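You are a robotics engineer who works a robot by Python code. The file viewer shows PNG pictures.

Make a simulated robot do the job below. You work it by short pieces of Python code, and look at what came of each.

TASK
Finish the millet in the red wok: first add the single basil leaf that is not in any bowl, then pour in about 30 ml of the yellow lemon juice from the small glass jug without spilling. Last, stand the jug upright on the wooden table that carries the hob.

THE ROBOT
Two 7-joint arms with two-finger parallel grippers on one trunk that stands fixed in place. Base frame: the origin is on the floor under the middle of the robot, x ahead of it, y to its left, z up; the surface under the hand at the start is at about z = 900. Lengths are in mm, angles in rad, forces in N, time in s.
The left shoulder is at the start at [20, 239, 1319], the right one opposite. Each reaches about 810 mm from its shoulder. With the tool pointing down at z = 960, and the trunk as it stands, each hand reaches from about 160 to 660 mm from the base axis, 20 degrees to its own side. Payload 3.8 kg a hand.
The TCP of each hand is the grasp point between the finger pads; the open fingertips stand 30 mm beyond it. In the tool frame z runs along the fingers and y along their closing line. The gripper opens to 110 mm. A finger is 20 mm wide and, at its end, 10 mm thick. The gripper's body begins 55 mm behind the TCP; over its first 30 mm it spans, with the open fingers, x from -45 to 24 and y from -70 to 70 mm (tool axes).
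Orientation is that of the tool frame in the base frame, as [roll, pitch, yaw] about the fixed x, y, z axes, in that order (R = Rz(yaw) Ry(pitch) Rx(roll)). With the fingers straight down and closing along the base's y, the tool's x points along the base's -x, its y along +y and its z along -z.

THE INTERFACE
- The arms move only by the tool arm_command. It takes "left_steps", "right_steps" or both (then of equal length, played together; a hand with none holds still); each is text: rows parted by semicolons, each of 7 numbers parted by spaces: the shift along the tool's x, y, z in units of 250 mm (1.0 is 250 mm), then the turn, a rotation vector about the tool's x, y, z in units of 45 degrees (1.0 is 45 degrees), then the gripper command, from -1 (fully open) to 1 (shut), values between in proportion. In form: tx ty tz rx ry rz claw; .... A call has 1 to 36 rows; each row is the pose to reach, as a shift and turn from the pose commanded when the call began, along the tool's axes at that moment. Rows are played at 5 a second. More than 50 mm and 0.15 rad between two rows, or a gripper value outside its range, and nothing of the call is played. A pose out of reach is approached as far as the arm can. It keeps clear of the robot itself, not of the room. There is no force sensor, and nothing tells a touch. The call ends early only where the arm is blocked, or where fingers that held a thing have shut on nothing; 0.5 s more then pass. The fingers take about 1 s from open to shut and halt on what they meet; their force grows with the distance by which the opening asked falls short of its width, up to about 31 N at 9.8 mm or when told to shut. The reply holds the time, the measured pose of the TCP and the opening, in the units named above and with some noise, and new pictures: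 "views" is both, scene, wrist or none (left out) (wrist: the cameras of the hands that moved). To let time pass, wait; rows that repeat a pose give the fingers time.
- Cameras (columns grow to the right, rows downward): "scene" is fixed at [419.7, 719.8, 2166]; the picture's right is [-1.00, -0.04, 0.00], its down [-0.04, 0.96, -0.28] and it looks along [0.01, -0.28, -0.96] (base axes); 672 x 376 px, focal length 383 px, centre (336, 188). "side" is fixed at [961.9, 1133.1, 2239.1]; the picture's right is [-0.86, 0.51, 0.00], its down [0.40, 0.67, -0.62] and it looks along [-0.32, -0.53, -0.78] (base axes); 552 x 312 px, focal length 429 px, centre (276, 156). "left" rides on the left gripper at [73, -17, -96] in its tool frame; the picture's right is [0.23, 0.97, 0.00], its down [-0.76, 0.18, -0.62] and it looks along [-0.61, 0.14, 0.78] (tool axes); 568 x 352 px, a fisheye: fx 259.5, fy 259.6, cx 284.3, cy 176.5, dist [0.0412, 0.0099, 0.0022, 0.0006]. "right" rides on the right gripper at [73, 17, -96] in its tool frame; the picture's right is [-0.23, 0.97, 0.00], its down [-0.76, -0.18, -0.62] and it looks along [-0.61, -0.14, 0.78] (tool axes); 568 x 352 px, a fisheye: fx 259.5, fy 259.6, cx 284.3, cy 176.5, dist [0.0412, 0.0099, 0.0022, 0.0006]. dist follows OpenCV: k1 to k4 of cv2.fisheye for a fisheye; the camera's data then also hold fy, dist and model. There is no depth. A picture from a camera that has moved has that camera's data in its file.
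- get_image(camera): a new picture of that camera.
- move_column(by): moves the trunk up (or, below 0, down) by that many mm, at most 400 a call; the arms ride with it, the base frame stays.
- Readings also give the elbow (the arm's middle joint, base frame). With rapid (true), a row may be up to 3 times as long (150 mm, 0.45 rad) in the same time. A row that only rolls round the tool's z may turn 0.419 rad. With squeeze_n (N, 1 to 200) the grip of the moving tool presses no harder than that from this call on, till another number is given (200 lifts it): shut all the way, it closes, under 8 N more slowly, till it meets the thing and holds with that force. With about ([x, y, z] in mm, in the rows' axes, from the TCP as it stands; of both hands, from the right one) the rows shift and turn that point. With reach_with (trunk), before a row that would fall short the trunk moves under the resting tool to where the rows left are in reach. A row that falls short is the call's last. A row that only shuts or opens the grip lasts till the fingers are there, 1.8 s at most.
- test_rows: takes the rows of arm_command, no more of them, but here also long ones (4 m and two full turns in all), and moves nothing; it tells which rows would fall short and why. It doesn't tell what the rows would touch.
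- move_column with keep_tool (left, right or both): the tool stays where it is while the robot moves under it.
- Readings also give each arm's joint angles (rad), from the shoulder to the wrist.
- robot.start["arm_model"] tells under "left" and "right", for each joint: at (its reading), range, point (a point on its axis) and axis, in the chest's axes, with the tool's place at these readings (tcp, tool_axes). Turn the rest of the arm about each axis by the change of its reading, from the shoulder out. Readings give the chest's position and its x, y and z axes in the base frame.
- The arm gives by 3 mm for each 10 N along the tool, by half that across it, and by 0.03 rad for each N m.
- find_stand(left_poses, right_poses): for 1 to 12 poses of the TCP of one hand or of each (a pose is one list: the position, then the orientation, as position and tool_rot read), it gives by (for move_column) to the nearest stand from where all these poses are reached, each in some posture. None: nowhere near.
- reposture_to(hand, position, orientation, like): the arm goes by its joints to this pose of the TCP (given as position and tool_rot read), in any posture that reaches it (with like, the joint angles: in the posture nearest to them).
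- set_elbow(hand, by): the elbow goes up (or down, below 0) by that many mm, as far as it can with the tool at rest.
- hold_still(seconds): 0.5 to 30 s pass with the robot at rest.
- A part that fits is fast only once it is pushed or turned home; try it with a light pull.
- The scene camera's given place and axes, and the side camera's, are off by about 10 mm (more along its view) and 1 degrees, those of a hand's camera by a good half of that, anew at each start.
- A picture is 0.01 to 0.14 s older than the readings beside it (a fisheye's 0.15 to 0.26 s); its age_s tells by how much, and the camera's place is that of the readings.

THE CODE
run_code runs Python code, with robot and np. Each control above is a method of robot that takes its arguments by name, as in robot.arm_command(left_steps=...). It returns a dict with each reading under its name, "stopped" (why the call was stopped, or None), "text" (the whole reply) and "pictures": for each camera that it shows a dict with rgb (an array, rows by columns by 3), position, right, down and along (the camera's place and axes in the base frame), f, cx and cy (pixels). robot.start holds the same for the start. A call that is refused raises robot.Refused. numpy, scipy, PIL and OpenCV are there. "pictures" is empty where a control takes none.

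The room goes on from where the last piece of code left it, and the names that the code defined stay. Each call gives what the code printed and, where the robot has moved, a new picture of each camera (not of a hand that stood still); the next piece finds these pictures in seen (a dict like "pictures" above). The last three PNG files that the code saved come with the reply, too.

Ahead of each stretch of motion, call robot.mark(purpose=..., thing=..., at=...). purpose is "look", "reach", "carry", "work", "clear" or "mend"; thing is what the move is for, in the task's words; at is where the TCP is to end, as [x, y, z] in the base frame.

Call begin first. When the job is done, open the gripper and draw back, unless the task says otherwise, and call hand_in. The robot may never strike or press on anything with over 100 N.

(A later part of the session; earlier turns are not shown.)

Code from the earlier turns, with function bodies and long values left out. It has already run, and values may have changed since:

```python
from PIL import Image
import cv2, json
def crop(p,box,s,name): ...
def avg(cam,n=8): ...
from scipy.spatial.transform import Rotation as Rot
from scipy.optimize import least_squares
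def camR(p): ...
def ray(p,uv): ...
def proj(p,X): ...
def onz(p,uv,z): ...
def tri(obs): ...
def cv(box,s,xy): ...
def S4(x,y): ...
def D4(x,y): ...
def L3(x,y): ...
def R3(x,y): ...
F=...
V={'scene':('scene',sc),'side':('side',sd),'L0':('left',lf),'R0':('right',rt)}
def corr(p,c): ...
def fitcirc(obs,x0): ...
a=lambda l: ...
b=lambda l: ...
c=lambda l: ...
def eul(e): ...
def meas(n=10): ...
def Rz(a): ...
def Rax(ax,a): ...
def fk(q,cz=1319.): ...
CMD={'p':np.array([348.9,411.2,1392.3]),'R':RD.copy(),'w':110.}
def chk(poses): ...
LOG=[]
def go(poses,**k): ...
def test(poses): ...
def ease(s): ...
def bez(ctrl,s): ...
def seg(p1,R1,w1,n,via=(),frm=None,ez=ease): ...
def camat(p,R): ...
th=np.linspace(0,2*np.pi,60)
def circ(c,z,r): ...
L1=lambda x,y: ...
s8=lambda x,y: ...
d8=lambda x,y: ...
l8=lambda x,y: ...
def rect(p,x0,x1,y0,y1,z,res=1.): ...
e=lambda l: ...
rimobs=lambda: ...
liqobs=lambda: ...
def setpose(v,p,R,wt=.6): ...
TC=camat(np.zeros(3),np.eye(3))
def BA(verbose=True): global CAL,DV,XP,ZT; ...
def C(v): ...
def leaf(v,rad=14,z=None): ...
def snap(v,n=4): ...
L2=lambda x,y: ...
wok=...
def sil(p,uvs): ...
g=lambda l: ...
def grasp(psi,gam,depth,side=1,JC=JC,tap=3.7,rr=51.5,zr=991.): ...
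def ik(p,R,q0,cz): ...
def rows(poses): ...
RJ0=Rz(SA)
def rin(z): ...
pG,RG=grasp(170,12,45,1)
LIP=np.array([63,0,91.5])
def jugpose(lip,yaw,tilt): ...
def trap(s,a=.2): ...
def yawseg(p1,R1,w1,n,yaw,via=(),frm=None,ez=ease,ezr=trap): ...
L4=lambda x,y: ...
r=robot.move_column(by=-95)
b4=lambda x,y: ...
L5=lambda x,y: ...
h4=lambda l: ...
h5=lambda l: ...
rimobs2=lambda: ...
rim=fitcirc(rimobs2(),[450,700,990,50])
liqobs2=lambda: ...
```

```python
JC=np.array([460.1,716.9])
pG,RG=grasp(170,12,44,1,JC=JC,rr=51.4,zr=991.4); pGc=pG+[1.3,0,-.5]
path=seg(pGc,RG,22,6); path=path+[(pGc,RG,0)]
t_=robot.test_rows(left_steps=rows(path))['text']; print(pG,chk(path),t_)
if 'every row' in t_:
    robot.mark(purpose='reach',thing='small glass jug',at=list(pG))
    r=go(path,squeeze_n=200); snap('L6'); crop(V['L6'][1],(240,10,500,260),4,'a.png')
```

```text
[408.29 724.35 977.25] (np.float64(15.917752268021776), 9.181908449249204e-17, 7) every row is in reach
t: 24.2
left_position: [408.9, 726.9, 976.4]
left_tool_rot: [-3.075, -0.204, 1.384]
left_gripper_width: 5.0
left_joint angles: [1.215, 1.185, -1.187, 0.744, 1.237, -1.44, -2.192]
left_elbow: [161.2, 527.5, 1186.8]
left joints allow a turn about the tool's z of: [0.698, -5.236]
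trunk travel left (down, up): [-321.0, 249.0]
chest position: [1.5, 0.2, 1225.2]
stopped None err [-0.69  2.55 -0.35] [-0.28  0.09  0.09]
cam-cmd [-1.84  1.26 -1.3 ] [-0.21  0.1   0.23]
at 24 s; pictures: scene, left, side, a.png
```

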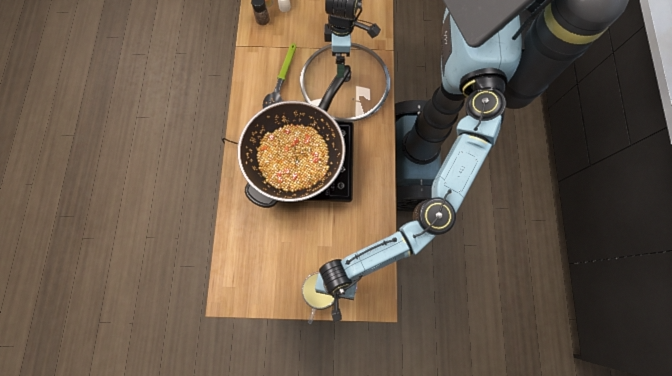

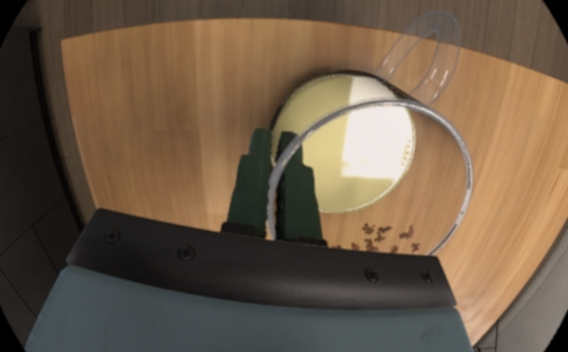

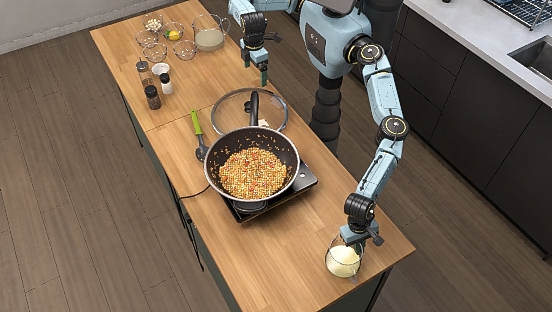

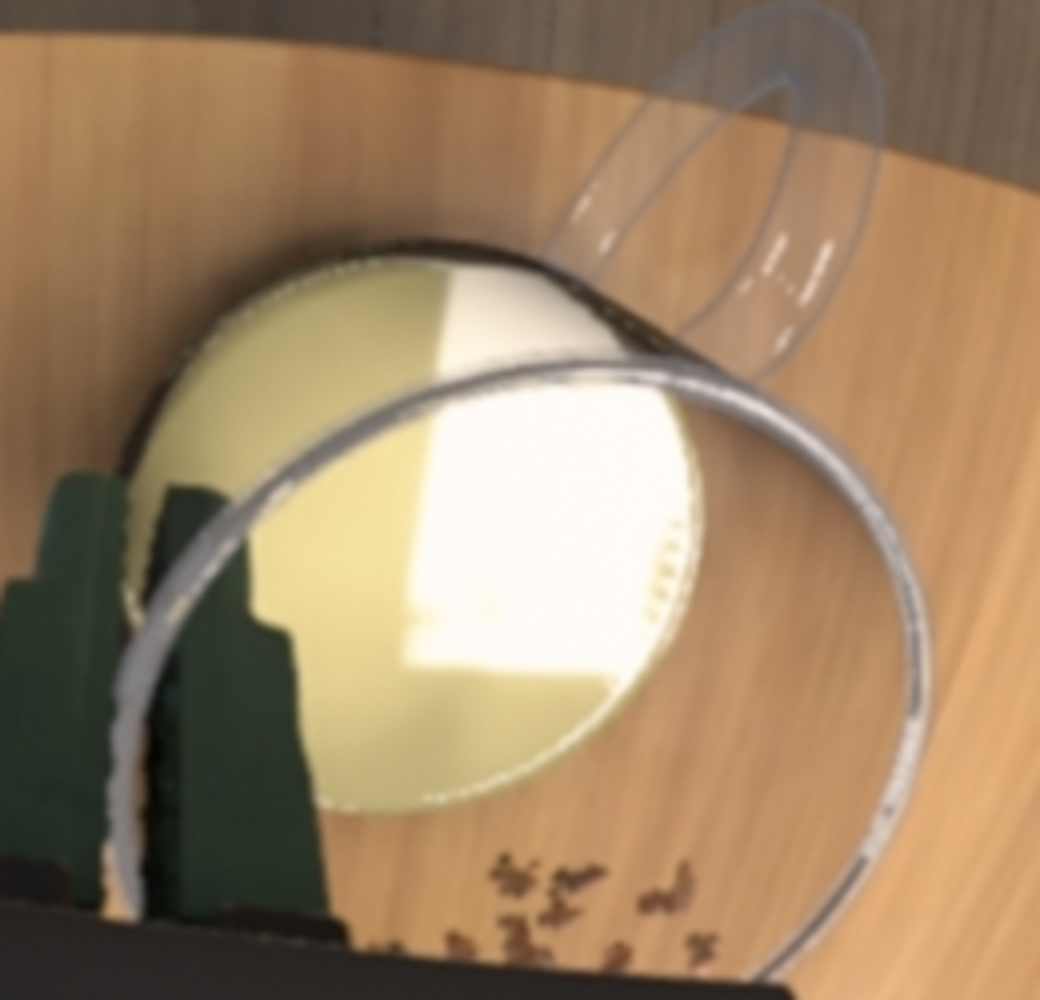

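```python
TCc=corr(TC,CAL['left'])
h6=lambda l:np.array([cv((240,10),4,q) for q in l])
rim6=h6([(122,850),(128,700),(175,585),(280,485),(420,400),(600,370),(750,402),(860,495),(915,620),(915,730),(880,835),(820,920),(765,980)])
def fitrim(uv,R0,p0,rr=51.4):
    d=ray(TCc,uv);o=TCc['position']
    def pose(x): return R0@Rot.from_rotvec([x[3],x[4],0]).as_matrix(), p0+R0@[0,0,91.9]+x[:3]
    def res(x):
        R,c_=pose(x); t=((c_-o)@R[:,2])/(d@R[:,2]); X=o+d*t[:,None]
        return np.r_[(np.linalg.norm(X-c_,axis=1)-rr)/.3,x[:3]/3,x[3:]/.05]
    s=least_squares(res,np.zeros(5)); R,c_=pose(s.x); print('rimfit',s.x[:3],np.degrees(s.x[3:]),s.fun[:-5].std()*.3); return R,c_-R@[0,0,91.9]
Rm=eul(r['left_tool_rot']); pm=np.array([408.6,726.2,976.2]); pJ0=np.r_[JC,899.5]
HJ_R,HJ_p=fitrim(rim6,Rm.T@RJ0,Rm.T@(pJ0-pm))
print(Rm@HJ_R,pm+Rm@HJ_p)
PICK=(CMD['p'].copy(),CMD['R'].copy())
path=seg(pGc+[2,-25,110],RG,0,10,via=[pGc+[0,0,60]])
robot.mark(purpose='carry',thing='small glass jug',at=[560,375,1160])
r=go(path); snap('L7',3); crop(V['L7'][1],(240,10,500,260),4,'a.png')
```

```text
rimfit [ 0.64 -1.52  2.09] [ 0.69 -0.23] 0.3054425824578984
[[-0.28  0.96 -0.01]
 [-0.96 -0.28  0.01]
 [ 0.    0.01  1.  ]] [459.63 717.56 897.7 ]
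t: 26.5
left_position: [412.5, 699.8, 1085.5]
left_tool_rot: [-3.073, -0.206, 1.385]
left_gripper_width: 4.8
left_joint angles: [1.414, 1.237, -1.126, 0.932, 1.134, -1.728, -2.128]
left_elbow: [149.0, 535.7, 1217.3]
left joints allow a turn about the tool's z of: [0.873, -5.236]
trunk travel left (down, up): [-321.0, 249.0]
chest position: [1.8, 0.4, 1225.2]
stopped None err [ 0.91  0.45 -1.25] [-0.14  0.17  0.17]
cam-cmd [-0.04  0.06 -1.5 ] [-0.09  0.25  0.32]
at 27 s; pictures: scene, left, side, a.png
```

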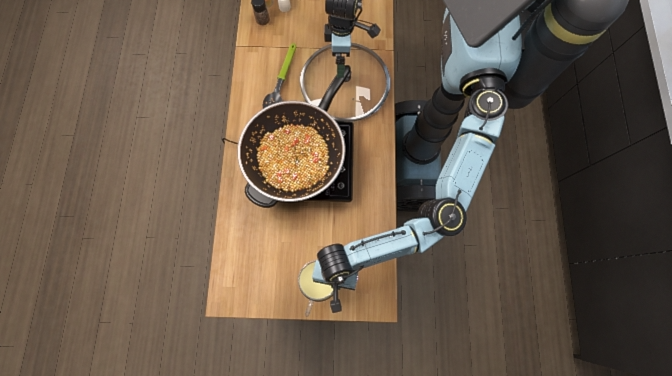

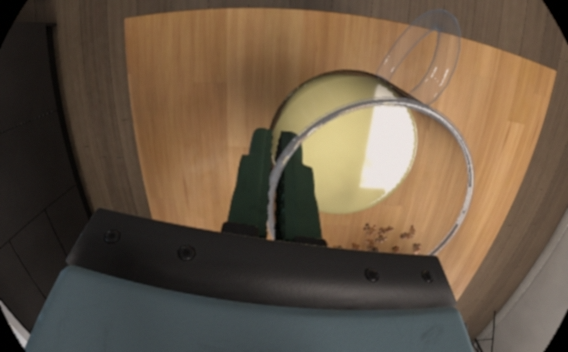

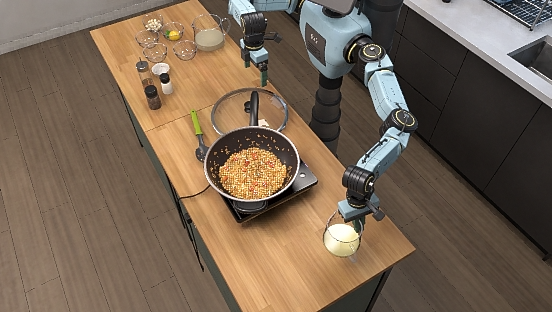

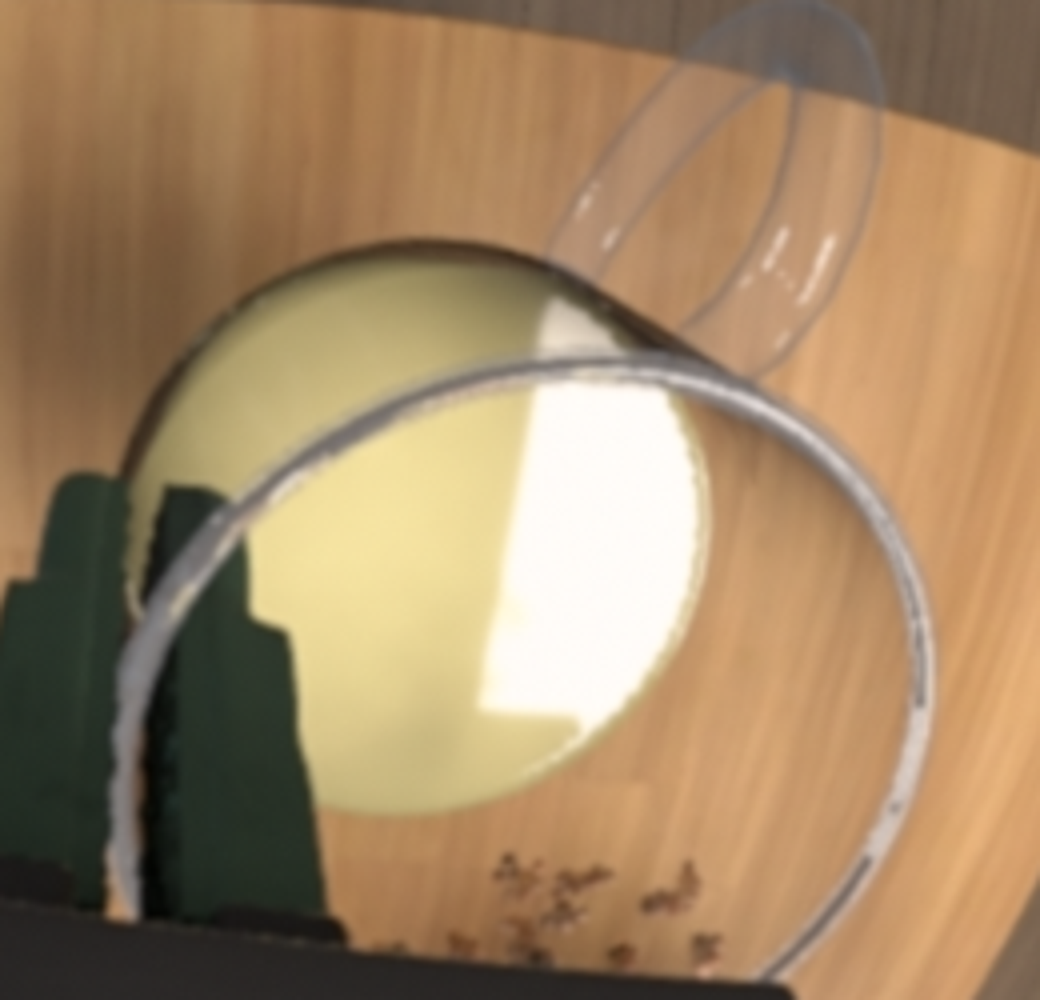

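```python
HJ_Rf,HJ_pf=HJ_R.copy(),HJ_p.copy()
HJ_R=RG.T@RJ0; HJ_p=RG.T@(np.array([459.9,717.2,899.5])-pm)
def jugnow():
    RJ=CMD['R']@HJ_R; pJ=CMD['p']+CMD['R']@HJ_p; return pJ+RJ@LIP,np.degrees(np.arctan2(RJ[1,0],RJ[0,0]))%360,np.degrees(np.arccos(np.clip(RJ[2,2],-1,1)))
l0,y0,t0=jugnow(); print(l0,y0,t0)
JB=np.vstack([circ([0,0],0,58.5),circ([0,0],45,56),circ([0,0],91,53)])
def clear(pJ,RJ):
    X=JB@RJ.T+pJ; rr=np.hypot(*(X[:,:2]-wok[:2]).T); return np.hypot(rr-163,X[:,2]-1052).min().round(),X[:,2].min().round()
YP=207.
path=[];n=30
for i in range(1,n+1):
    u=i/n; s=ease(min(1,u/.9))
    lip=bez([l0,[465,560,1195],[520,350,1215],[535,290,1160],[535,290,1118]],s)
    ti=40*ease(np.clip((u-.42)/.58,0,1)); p,R,pJ,RJ=jugpose(lip,y0+(YP-y0)*ease(min(1,u/.8)),ti); path.append((p,R,0))
    if i%2==0: print(lip,round(ti),clear(pJ,RJ))
test(path)
```

```text
[ 445.53  629.79 1101.55] 254.00000000000003 0.0
[ 446.8   625.22 1107.3 ] 0 (np.float64(179.0), np.float64(1016.0))
[ 450.84  610.5  1122.18] 0 (np.float64(161.0), np.float64(1031.0))
[ 458.17  583.4  1141.72] 0 (np.float64(129.0), np.float64(1050.0))
[ 468.86  543.41 1160.99] 0 (np.float64(86.0), np.float64(1069.0))
[ 482.07  493.52 1175.71] 0 (np.float64(43.0), np.float64(1084.0))
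[ 496.21  439.77 1183.05] 0 (np.float64(40.0), np.float64(1092.0))
[ 509.4   389.29 1182.11] 1 (np.float64(39.0), np.float64(1091.0))
[ 520.13  347.96 1173.95] 4 (np.float64(39.0), np.float64(1083.0))
[ 527.66  318.75 1161.07] 9 (np.float64(51.0), np.float64(1071.0))
[ 532.11  301.39 1146.63] 16 (np.float64(58.0), np.float64(1060.0))
[ 534.2   293.17 1133.53] 22 (np.float64(60.0), np.float64(1051.0))
[ 534.89  290.44 1123.84] 29 (np.float64(63.0), np.float64(1046.0))
[ 535.    290.01 1118.68] 35 (np.float64(66.0), np.float64(1046.0))
[ 535.  290. 1118.] 39 (np.float64(70.0), np.float64(1049.0))
[ 535.  290. 1118.] 40 (np.float64(71.0), np.float64(1051.0))
(np.float64(28.94442448770235), 0.06545947645429886, 30)
every row is in reach
at 27 s; pictures: scene, side
```

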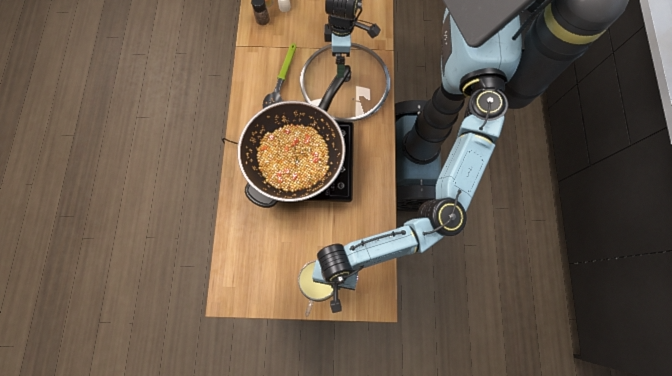

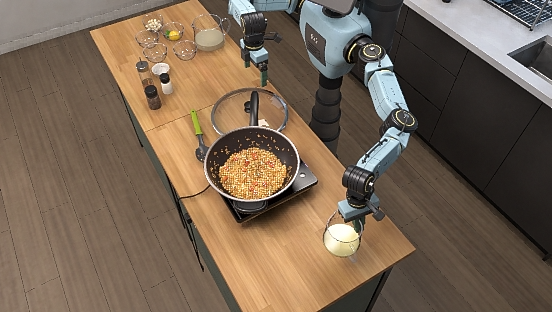

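```python
U0=avg('left',3)
robot.mark(purpose='carry',thing='small glass jug',at=list(path[-1][0]))
r=go(path); T40=avg('left',3); crop(T40,(240,10,500,260),4,'a.png')
```

```text
t: 32.9
left_position: [557.9, 360.0, 1143.9]
left_tool_rot: [3.109, -0.899, 0.616]
left_gripper_width: 4.8
left_joint angles: [1.482, 0.972, -1.34, 1.866, 0.677, -1.59, -1.742]
left_elbow: [227.2, 487.6, 1212.4]
left joints allow a turn about the tool's z of: [1.396, -6.283]
trunk travel left (down, up): [-321.0, 249.0]
chest position: [0.2, -0.2, 1224.4]
stopped None err [-1.32 -0.47  0.27] [-0.25  0.1  -0.15]
at 33 s; pictures: scene, left, side, a.png
```

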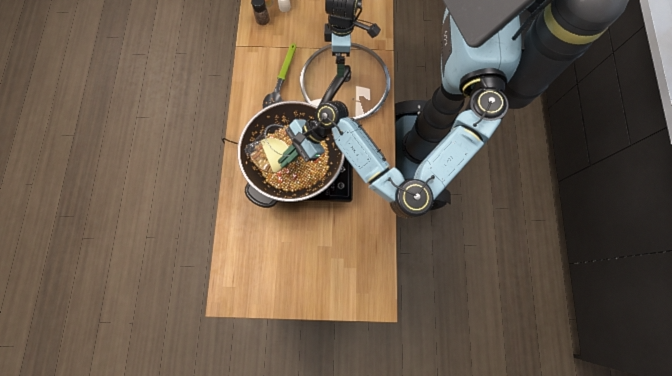

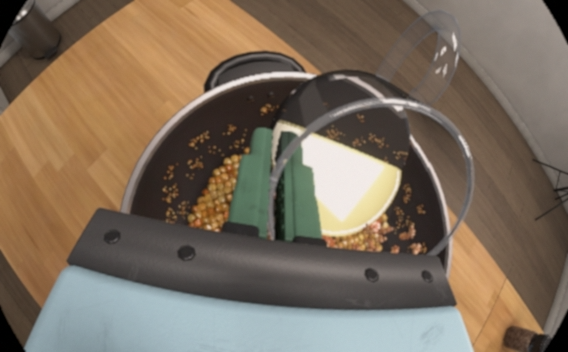

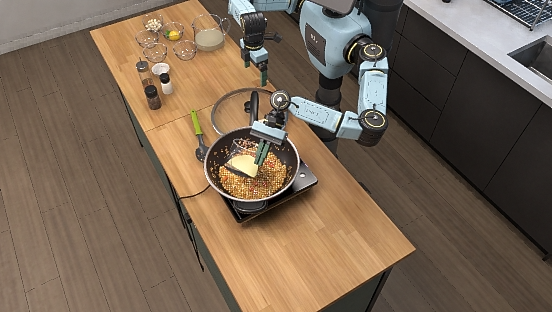

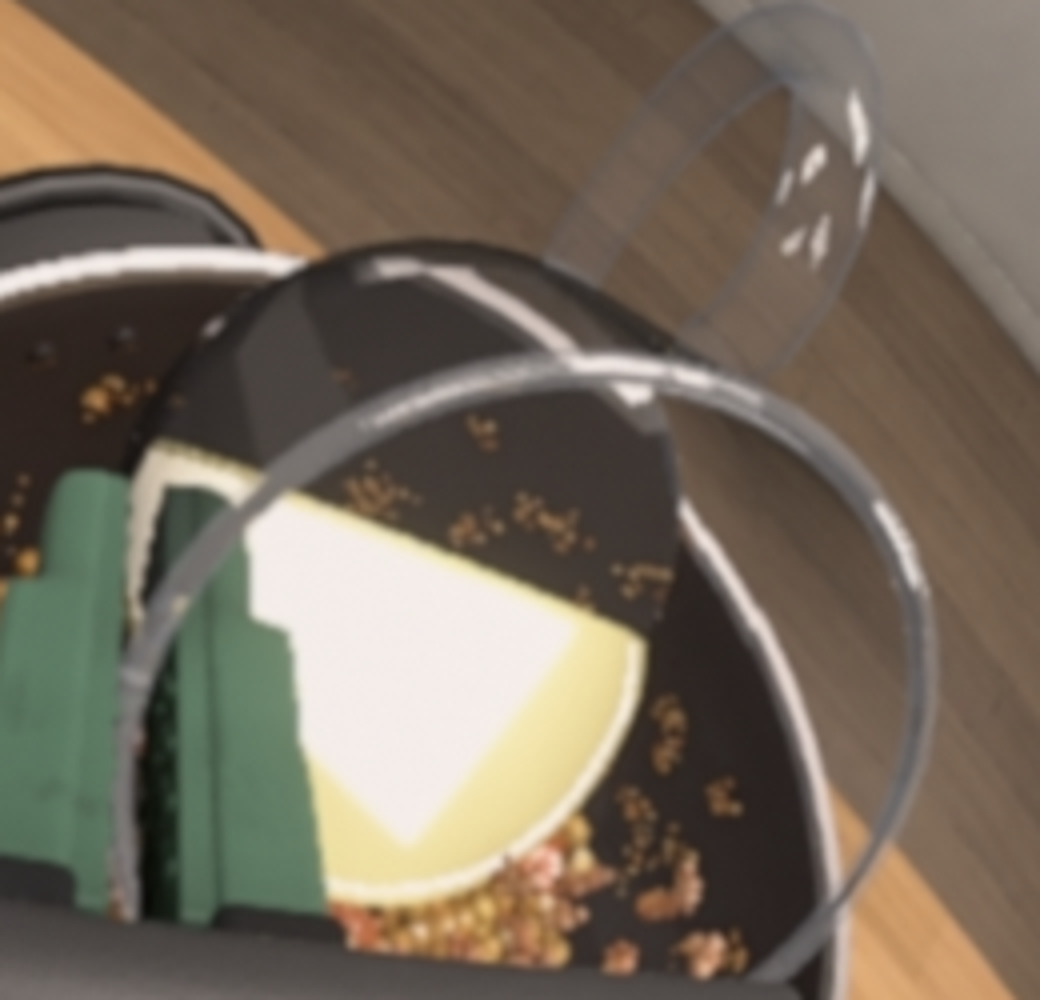

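```python
from scipy.ndimage import map_coordinates
def edge(im,a_,b_):
    n=int(np.linalg.norm(np.subtract(b_,a_))*5); P_=np.linspace(a_,b_,n)
    v=map_coordinates(im[...,1],[P_[:,1]-.5,P_[:,0]-.5],order=1); v=np.convolve(np.pad(v,3,'edge'),np.ones(7)/7,'valid'); gr=-np.gradient(v)
    k=np.where(v<150)[0]
    if not len(k): return None
    k=k[0]; lo_=max(k-10,0); j=lo_+np.argmax(gr[lo_:k+10]); sl=slice(max(j-7,0),j+8); w=np.clip(gr[sl]-.3*gr[j],0,None)
    return (P_[sl]*w[:,None]).sum(0)/w.sum(), v[min(j+12,n-1)]
def outline(p,c0=(345,200),angs=range(-10,101,5)):
    im=p.get('rgbf',p['rgb'].astype(float))
    ch=[edge(im,(u,195),(u+8,120)) for u in range(325,376,3)]
    wl=[edge(im,c0,(c0[0]+70*np.cos(np.radians(a_)),c0[1]+70*np.sin(np.radians(a_)))) for a_ in angs]
    return np.array([e_[0] for e_ in ch if e_]),np.array([e_[0] for e_ in wl if e_ and e_[0][1]<244])
def jrays(uv,HR=None,Hp=None):
    HR=HJ_R if HR is None else HR; Hp=HJ_p if Hp is None else Hp
    return HR.T@(TCc['position']-Hp),ray(TCc,uv)@HR
def onwall(o,d,r0=55.8,k=.066):
    a0=r0-(o[2]-4.5)*k; a1=-k*d[:,2]
    A=d[:,0]**2+d[:,1]**2-a1**2;B=2*(d[:,:2]@o[:2]-a0*a1);Cc=o[:2]@o[:2]-a0**2
    t=(-B+np.sqrt(B*B-4*A*Cc))/(2*A); return o+d*t[:,None]
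def vol(up,lev,zb=4.5,r0=55.8,k=.066):
    z=np.linspace(zb,91.5,400); R_=r0-(z-4.5)*k; s=max(np.hypot(up[0],up[1]),1e-4); x=np.clip((z*up[2]-lev)/s/R_,-1,1)
    A=R_**2*(np.arccos(x)-x*np.sqrt(1-x*x)); return ((A[1:]+A[:-1])/2).sum()*(z[1]-z[0])/1000
def volume(p,R,show=True,**kw):
    ch,wl=outline(p,**kw); up=(R@HJ_R)[2]
    o,d=jrays(ch); Xc=o+d*((4.5-o[2])/d[:,2])[:,None]; Xw=onwall(*jrays(wl))
    lc,lw=np.median(Xc@up),np.median(Xw@up)
    if show: print('up',up,'tilt',np.degrees(np.arccos(up[2])).round(2),'\n chord',Xc@up,'\n wall',Xw@up,'zmax',Xw[:,2].max().round(1))
    return np.array([lc,lw,vol(up,lc),vol(up,lw)])
R40=eul(r['left_tool_rot'])
print(volume(T40,R40))
T40b=avg('left',3);print(volume(T40b,R40,False))
# upright reading
uv=h6([(330,807),(400,816),(500,793),(600,735),(670,655),(711,530),(700,440)]); up=(eul(LOG[-2][1]['left_tool_rot'])@HJ_R)[2]
X=onwall(*jrays(uv)); print(X@up,vol(up,(X@up).mean()))
crop(U0,(240,10,500,260),4,'a.png')
crop(avg('side',3),(200,110,310,210),9,'b.png')
```

```text
up [-0.64  0.    0.77] tilt 39.8 
 chord [5.54 5.56 5.47 5.49 5.55 5.4  5.43 5.2  5.24 5.28 5.11 5.12 4.92 4.97 4.95 4.81 4.71] 
 wall [ 3.13  2.49  2.34  1.94  1.61  1.7   0.59  0.4   0.73  7.21  9.79 -0.08 -1.94 -0.8  -0.23  0.04  0.29  0.34  0.29  0.42  0.56  0.61  0.35] zmax 43.8
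[  5.24   0.56 101.56  74.26]
[  5.25   0.57 101.62  74.31]
[10.48 11.34  9.86 10.65 12.95 17.43 21.66] 86.89741719436013
at 33 s; pictures: a.png, b.png
```

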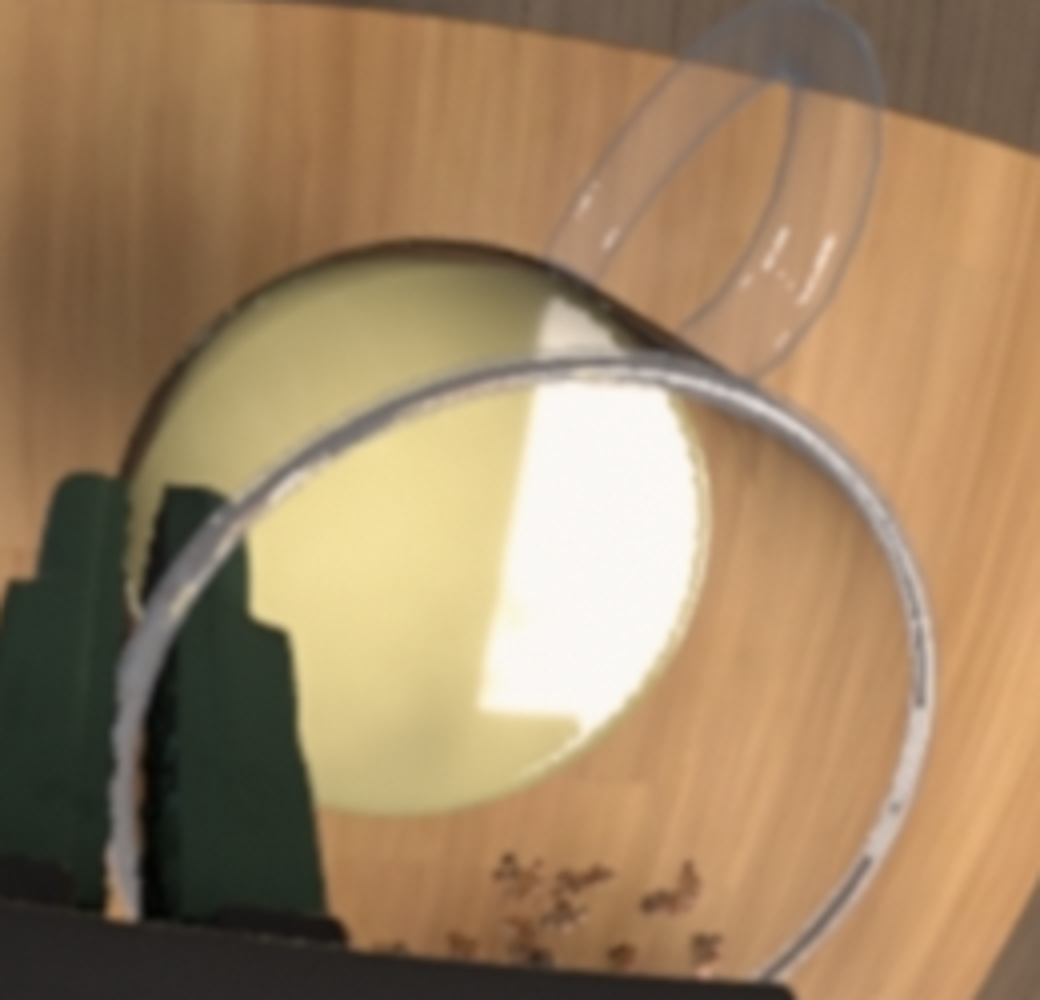

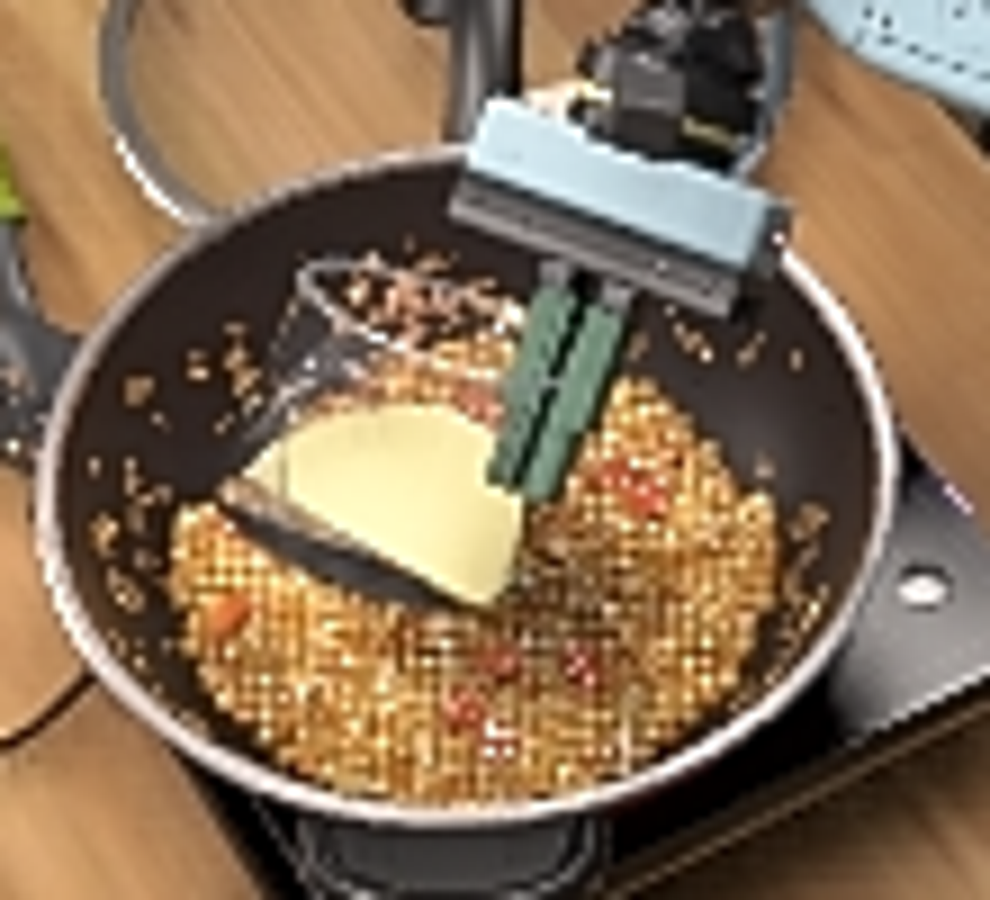

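```python
def lipat(t): return np.array([535,290,np.interp(t,[40,53,62,75],[1118,1095,1080,1076])])
TILT=[40.]
def tiltpath(t1,n,ez=ease):
    return [(*jugpose(lipat(t),YP,t)[:2],0) for t in [TILT[0]+(t1-TILT[0])*ez(i/n) for i in range(1,n+1)]]
for t in (53,62,70,76):
    p,R,pJ,RJ=jugpose(lipat(t),YP,t); print(t,clear(pJ,RJ),p,p-190*R[:,2],p+R@[-45,0,-85])
test(tiltpath(76,20))
robot.mark(purpose='work',thing='pour lemon juice into the red wok',at=list(jugpose(lipat(68),YP,68)[0]))
r=go(tiltpath(53,9)); TILT[0]=53.
```

```text
53 (np.float64(71.0), np.float64(1044.0)) [ 552.86  357.23 1132.02] [ 407.78  265.29 1213.26] [ 472.91  303.94 1127.74]
62 (np.float64(72.0), np.float64(1041.0)) [ 547.19  354.34 1123.83] [ 392.66  257.58 1177.32] [ 468.88  301.89 1104.67]
70 (np.float64(78.0), np.float64(1050.0)) [ 541.4   351.39 1126.52] [ 381.82  252.06 1154.21] [ 466.29  300.57 1094.52]
76 (np.float64(83.0), np.float64(1058.0)) [ 536.68  348.98 1128.22] [ 375.43  248.8  1136.19] [ 464.98  299.9  1086.99]
(np.float64(3.190205665196997), 0.04696681017116762, 20)
every row is in reach
t: 35.0
left_position: [553.7, 356.8, 1131.6]
left_tool_rot: [3.031, -1.123, 0.684]
left_gripper_width: 4.8
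left_joint angles: [1.407, 1.004, -1.407, 1.988, 0.375, -1.567, -1.587]
left_elbow: [213.6, 493.7, 1195.9]
left joints allow a turn about the tool's z of: [1.92, -6.109]
trunk travel left (down, up): [-321.0, 249.0]
chest position: [0.2, -0.3, 1224.4]
stopped None err [ 0.84 -0.43 -0.42] [-0.26  0.04 -0.1 ]
at 35 s; pictures: scene, left, side
```

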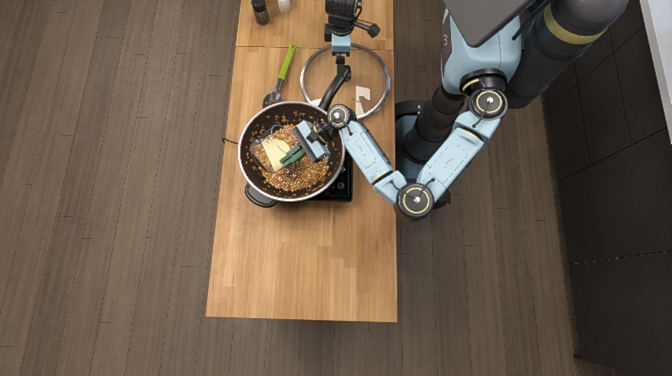

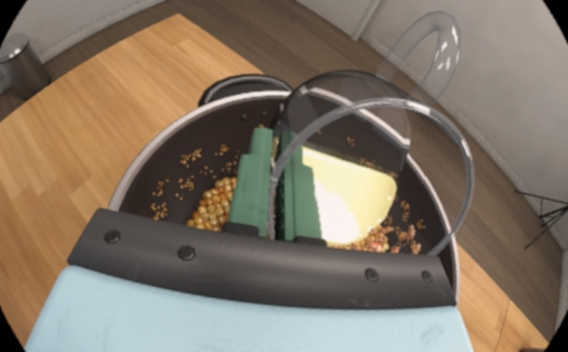

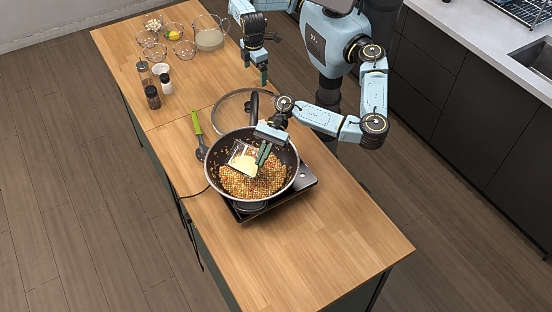

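```python
T53=avg('left',3); R53=eul(r['left_tool_rot']); print(volume(T53,R53))
crop(T53,(240,10,500,260),4,'a.png')
im=cv2.resize(U0['rgb'][60:220,260:430],None,fx=6,fy=6,interpolation=cv2.INTER_CUBIC); Image.fromarray(im).save('b.png')
crop(avg('side',2),(200,110,310,210),9,'c.png')
```

```text
up [-0.8  0.   0.6] tilt 52.84 
 chord [-3.57 -3.72 -3.82 -3.87 -3.95 -4.04 -3.8  -3.9  -3.91 -4.05 -4.12 -4.17 -4.28 -4.31 -4.29 -4.16 -4.13] 
 wall [-3.29 -3.09 -3.9  -4.01 -4.04 -4.5  -4.7  -4.84 -5.19 -5.39 -6.16 -6.85 -8.64 -7.93 -6.75 -7.24 -7.43 -7.68] zmax 51.8
[-4.04 -5.29 94.   86.77]
at 37 s; pictures: a.png, b.png, c.png
```

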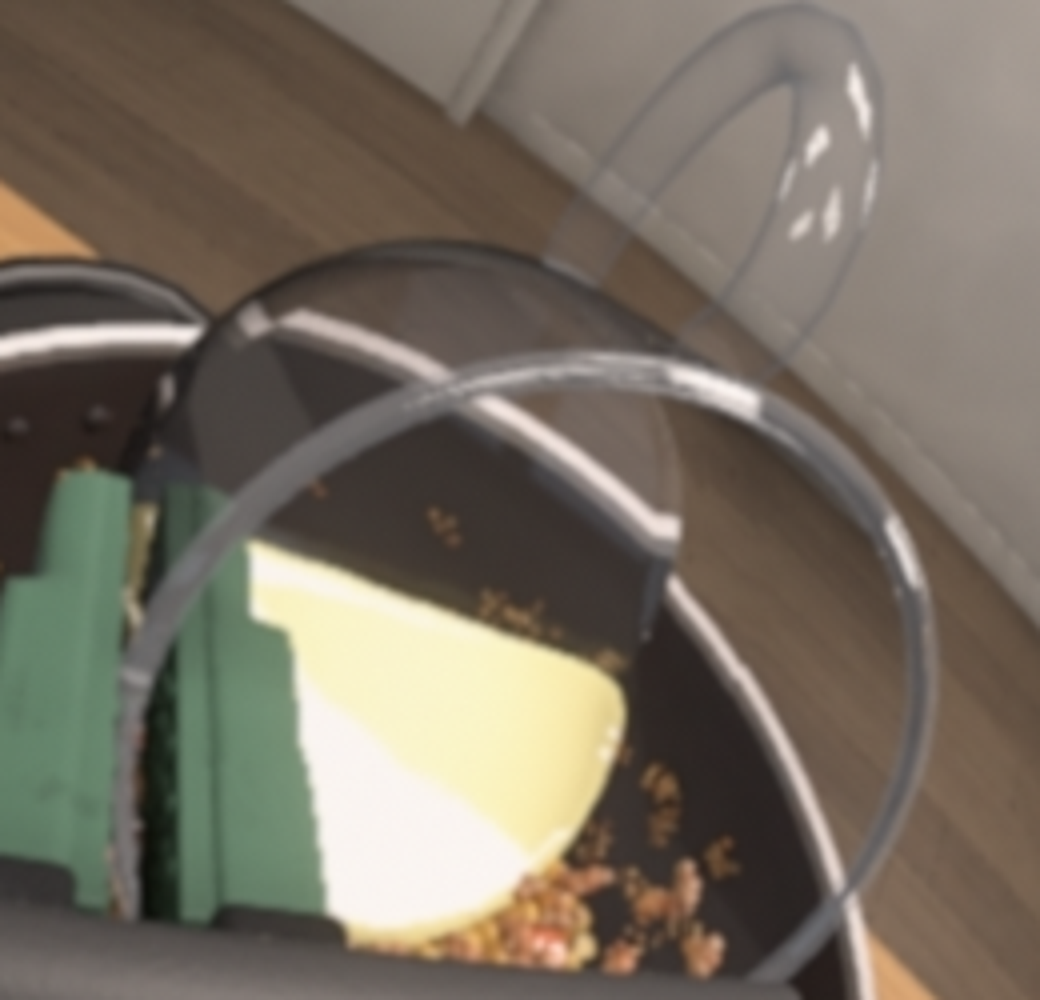

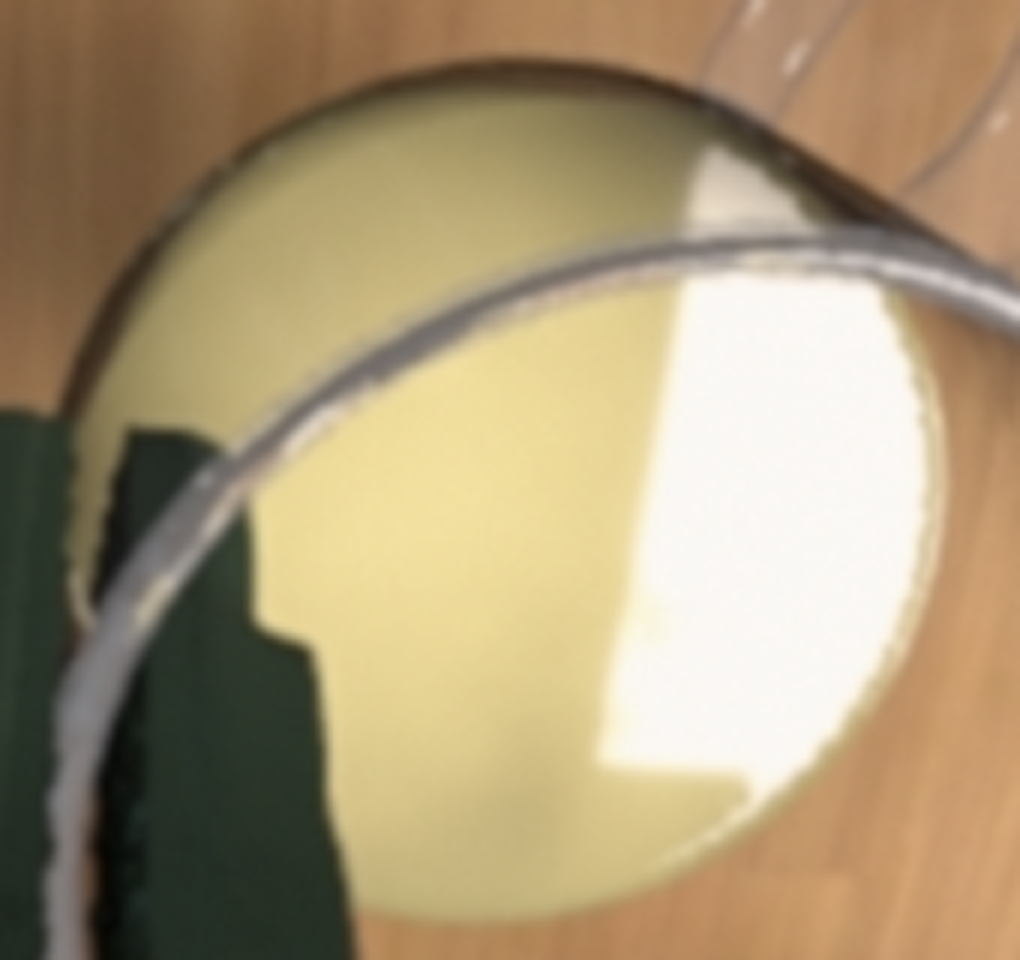

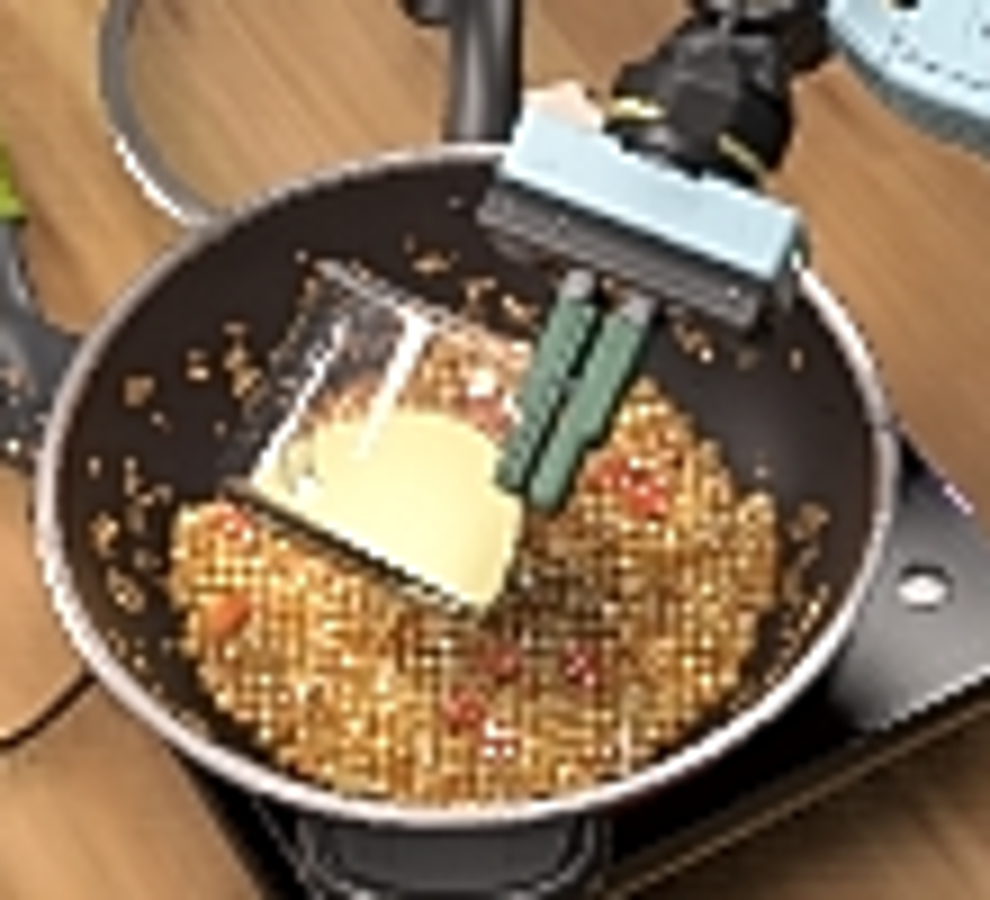

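```python
u6=lambda l:np.array([cv((260,60),6,q) for q in l])
up0uv=u6([(380,910),(480,922),(600,903),(720,850),(820,768),(900,660),(946,480),(925,355),(75,590),(85,425),(170,255),(300,142),(450,92),(600,97)])
rim7=h6([(122,850),(128,700),(175,585),(280,484),(420,398),(600,367),(750,400),(860,493),(917,620),(920,730),(884,835),(824,920),(768,980)])
RU=eul(LOG[-3][1]['left_tool_rot'])
from scipy.optimize import brentq
def levelof(up,V_,zb,r0): return brentq(lambda l:vol(up,l,zb,r0)-V_,-60,60) if up[2]<.99 else zb+V_*1000/(np.pi*(r0-.4)**2)
def hp(x):
    R=HJ_R@Rot.from_rotvec([x[3],x[4],0]).as_matrix(); c_=HJ_p+HJ_R@(np.array([0,0,70.])+x[:3]); return R,c_-R@[0,0,70.]
def outres(ch,wl,R,HR,Hp,V_,zb,r0,bl):
    up=(R@HR)[2]; lev=levelof(up,V_,zb,r0); out=[]
    if len(wl):
        o,d=jrays(wl,HR,Hp); X=o+d*((lev-o@up)/(d@up))[:,None]; out+=list(np.hypot(X[:,0],X[:,1])-(r0-(X[:,2]-4.5)*.066)-bl)
    if len(ch):
        o,d=jrays(ch,HR,Hp); X=o+d*((zb-o[2])/d[:,2])[:,None]; out+=list((X@up-lev)/np.hypot(up[0],up[1])-bl)
    return np.array(out)
DATA=[([],up0uv,RU),(*outline(T40b),R40),(*outline(T53),R53)]
def jointfit():
    def res(x):
        HR,Hp=hp(x); zb,r0,V_,bl,rr=x[5:]
        o,d=jrays(rim7,HR,Hp); X=o+d*((91.9-o[2])/d[:,2])[:,None]
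        return np.r_[np.concatenate([outres(ch,wl,R,HR,Hp,V_,zb,r0,bl) for ch,wl,R in DATA])/.4,(np.hypot(X[:,0],X[:,1])-rr)/.4,x[:3]/1.5,x[3:5]/.03,(zb-4.5)/1.5,(r0-55.5)/1,bl/.5,(rr-51.4)/.4]
    s=least_squares(res,[0,0,0,0,0,4.5,55.5,90,0,51.4],loss='soft_l1',x_scale=[1,1,1,.01,.01,1,1,5,1,1],diff_step=None)
    print(s.x[:3],np.degrees(s.x[3:5]),'zb r0 V bl rr',s.x[5:],s.cost); print(s.fun*.4); return s.x
JX=jointfit()
def vol2(p,R,**kw):
    ch,wl=outline(p,**kw); HR,Hp=hp(JX); zb,r0,V0,bl,rr=JX[5:]
    f=lambda c_,w_:least_squares(lambda v:outres(c_,w_,R,HR,Hp,v[0],zb,r0,bl)/.3,[80.],loss='soft_l1',diff_step=1e-3,bounds=(1,300)).x[0]
    return np.array([f(ch,[]),f([],wl[:7]),f([],wl)])
print(vol2(T40b,R40),vol2(T53,R53))
T53b=avg('left',3);print(vol2(T53b,R53)); crop(T53b,(260,110,420,260),7,'a.png')
```

```text
[-2.6  -2.45  0.95] [ 1.82 -0.47] zb r0 V bl rr [ -0.68  60.95 141.43  -4.99  49.62] 103.10999133949939
[ 0.48  0.77  0.44  0.26  0.16  0.88  1.11  0.62  0.13 -0.01  0.22  0.46 -0.15 -1.03 -0.07 -0.3  -0.22 -0.34 -0.42 -0.24 -0.85 -0.89 -0.59  4.12
  6.14 -0.89 -2.06 -1.21 -0.84 -0.5  -0.35 -0.28 -0.25 -0.15 -0.03  0.01 -0.05 -0.21 -0.09 -0.11  0.05  0.25  0.13  0.3   0.06  0.24  0.42  0.27
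  0.41  0.22  0.41  0.52  0.42  0.41  0.69  1.06  0.66  0.75  0.89  0.69  0.68  0.7   0.55  0.5   0.02 -0.41 -1.65 -1.04 -0.09 -0.38 -0.46 -0.54
 -0.38 -0.48 -0.52 -0.5  -0.51 -0.54 -0.15 -0.19 -0.11 -0.2  -0.2  -0.17 -0.21 -0.15 -0.03  0.23  0.36  0.74  0.38  0.63 -0.67 -0.39 -0.44 -0.12
 -0.42 -0.18  0.31  0.06 -0.59  0.18 -0.69 -0.65  0.25  0.42 -0.11 -1.38  2.18 -3.99 -1.78]
[142.59 137.66 137.24] [140.04 149.39 145.23]
[140.18 149.36 146.43]
at 37 s; pictures: a.png
```

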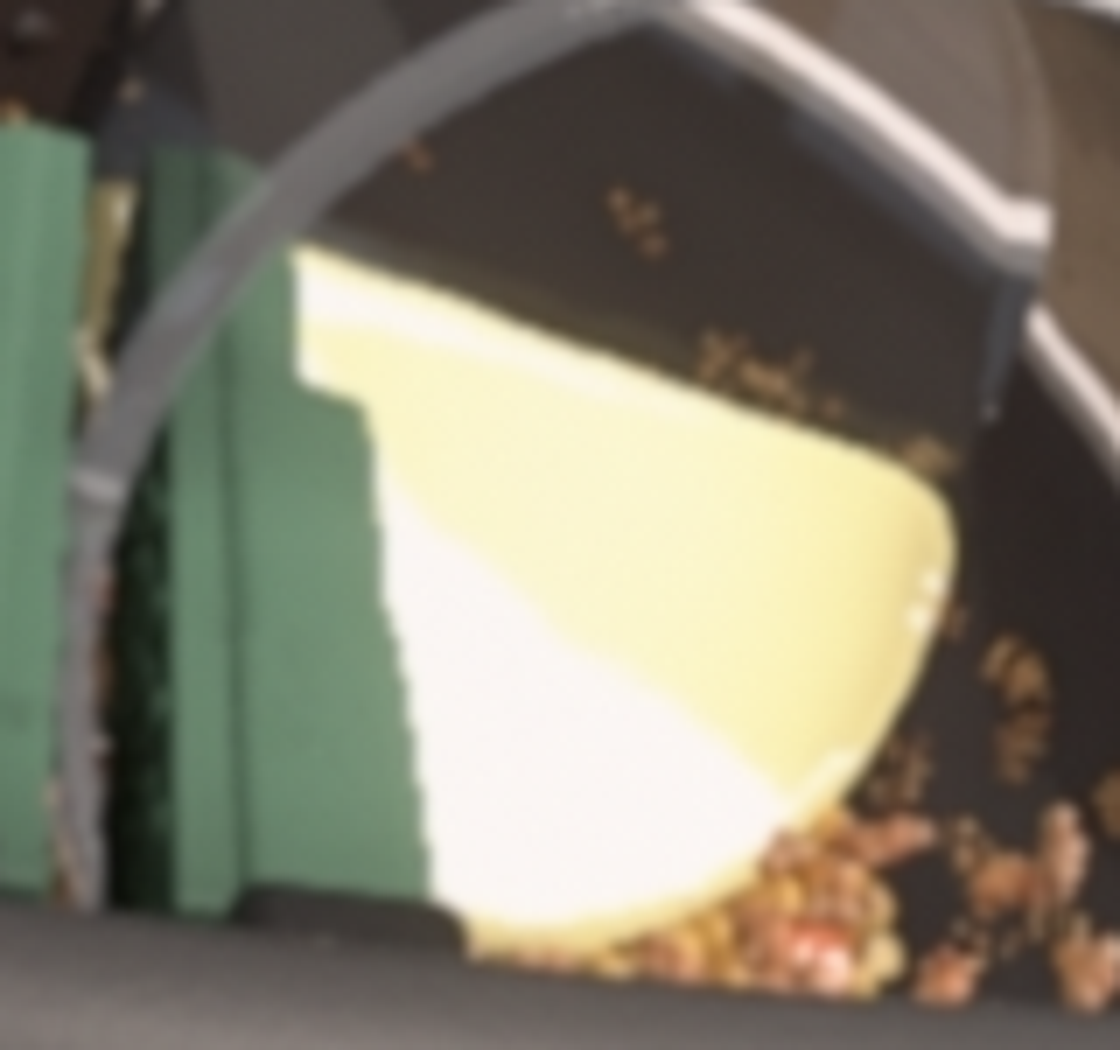

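```python
def cylz(p,uvs,rr,near):
    o=p['position']-np.r_[JC,0]; d=ray(p,np.array(uvs)); A=(d[:,:2]**2).sum(1);B=2*d[:,:2]@o[:2];Cc=o[:2]@o[:2]-rr*rr
    t=(-B+(-1 if near else 1)*np.sqrt(B*B-4*A*Cc))/(2*A); return o[2]+t*d[:,2]
for rr in (54.5,55.5,56.5):
    print(rr,'L2 top',cylz(C('L2'),g([(470,143),(600,163),(750,235),(870,320)]),rr,1),'bot',cylz(C('L2'),g([(450,112),(530,103),(650,125),(780,185),(900,275)]),rr+.7,1),'far',cylz(C('L2'),g([(365,370),(410,435)]),rr,0),
      'L1 near',cylz(C('L1'),e([(330,160),(500,125),(650,145),(800,230)]),rr,1),'far',cylz(C('L1'),e([(370,595),(480,630),(600,640),(760,598)]),rr,0))
DATA=DATA[:2]; JX=jointfit()
sv=avg('side',2); scv=avg('scene',2)
ims=[]
for nm,p,box in (('side',sv,(215,130,285,190)),('scene',scv,(245,120,315,180))):
    q=corr(p,CAL[nm]); im=cv2.resize(p['rgb'][box[1]:box[3],box[0]:box[2]],None,fx=12,fy=12,interpolation=cv2.INTER_CUBIC)
    RJ=R53@HJ_R;pJ=np.array(r['left_position'])+R53@HJ_p; up=RJ[2]
    for V_,col in ((74,(255,0,0)),(100,(0,0,255)),(None,(0,255,0))):
        zz=np.full_like(th,91.5)
        if V_:
            lev=levelof(up,V_,4.5,55.8)
            for i in range(20): zz=np.clip((lev-rin(zz)*(np.cos(th)*up[0]+np.sin(th)*up[1]))/up[2],4.5,91.5)
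        X=np.stack([rin(zz)*np.cos(th),rin(zz)*np.sin(th),zz],-1)[zz>4.5]@RJ.T+pJ
        cv2.polylines(im,[((proj(q,X)-box[:2])*12).astype(np.int32)],True,col,1)
    ims.append(im)
Image.fromarray(np.hstack(ims)).save('a.png')
```

```text
54.5 L2 top [910.28 911.15 912.09 911.73] bot [902.32 903.05 902.97 902.95 902.77] far [914.15 914.28] L1 near [907.   909.02 908.79 909.46] far [917.35 916.49 916.13 914.92]
55.5 L2 top [911.59 912.01 912.85 912.55] bot [904.35 904.22 903.86 903.77 903.67] far [913.43 913.72] L1 near [908.89 910.29 910.03 911.08] far [916.49 915.7  915.31 913.8 ]
56.5 L2 top [912.84 912.86 913.61 913.37] bot [906.16 905.37 904.74 904.58 904.56] far [912.72 913.16] L1 near [910.73 911.56 911.27 912.67] far [915.63 914.91 914.48 912.69]
[-1.32 -1.4  -1.  ] [1.55 0.38] zb r0 V bl rr [ 2.36 55.7  90.1   0.98 50.94] 51.56069487342993
[ 0.49  0.76  0.37  0.14 -0.03  0.65  0.81  0.31  0.16 -0.01  0.16  0.34 -0.33 -1.28  0.32  0.08  0.15  0.02 -0.09  0.08 -0.56 -0.63 -0.34  4.42
  6.44 -0.71 -1.9  -1.07 -0.71 -0.39 -0.25 -0.2  -0.19 -0.1   0.    0.04 -0.04 -0.25 -0.15 -0.18 -0.05  0.14 -0.    0.15 -0.11  0.06  0.21  0.04
  0.16 -0.05  0.12  0.21  0.09  0.06  0.11 -0.05  0.45 -0.61 -0.11 -0.06  0.19 -0.28 -0.21  0.22 -0.   -0.59  0.28 -0.35 -0.37 -0.27  0.36  0.09
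 -0.57  0.08  0.78 -0.46]
at 37 s; pictures: a.png
```

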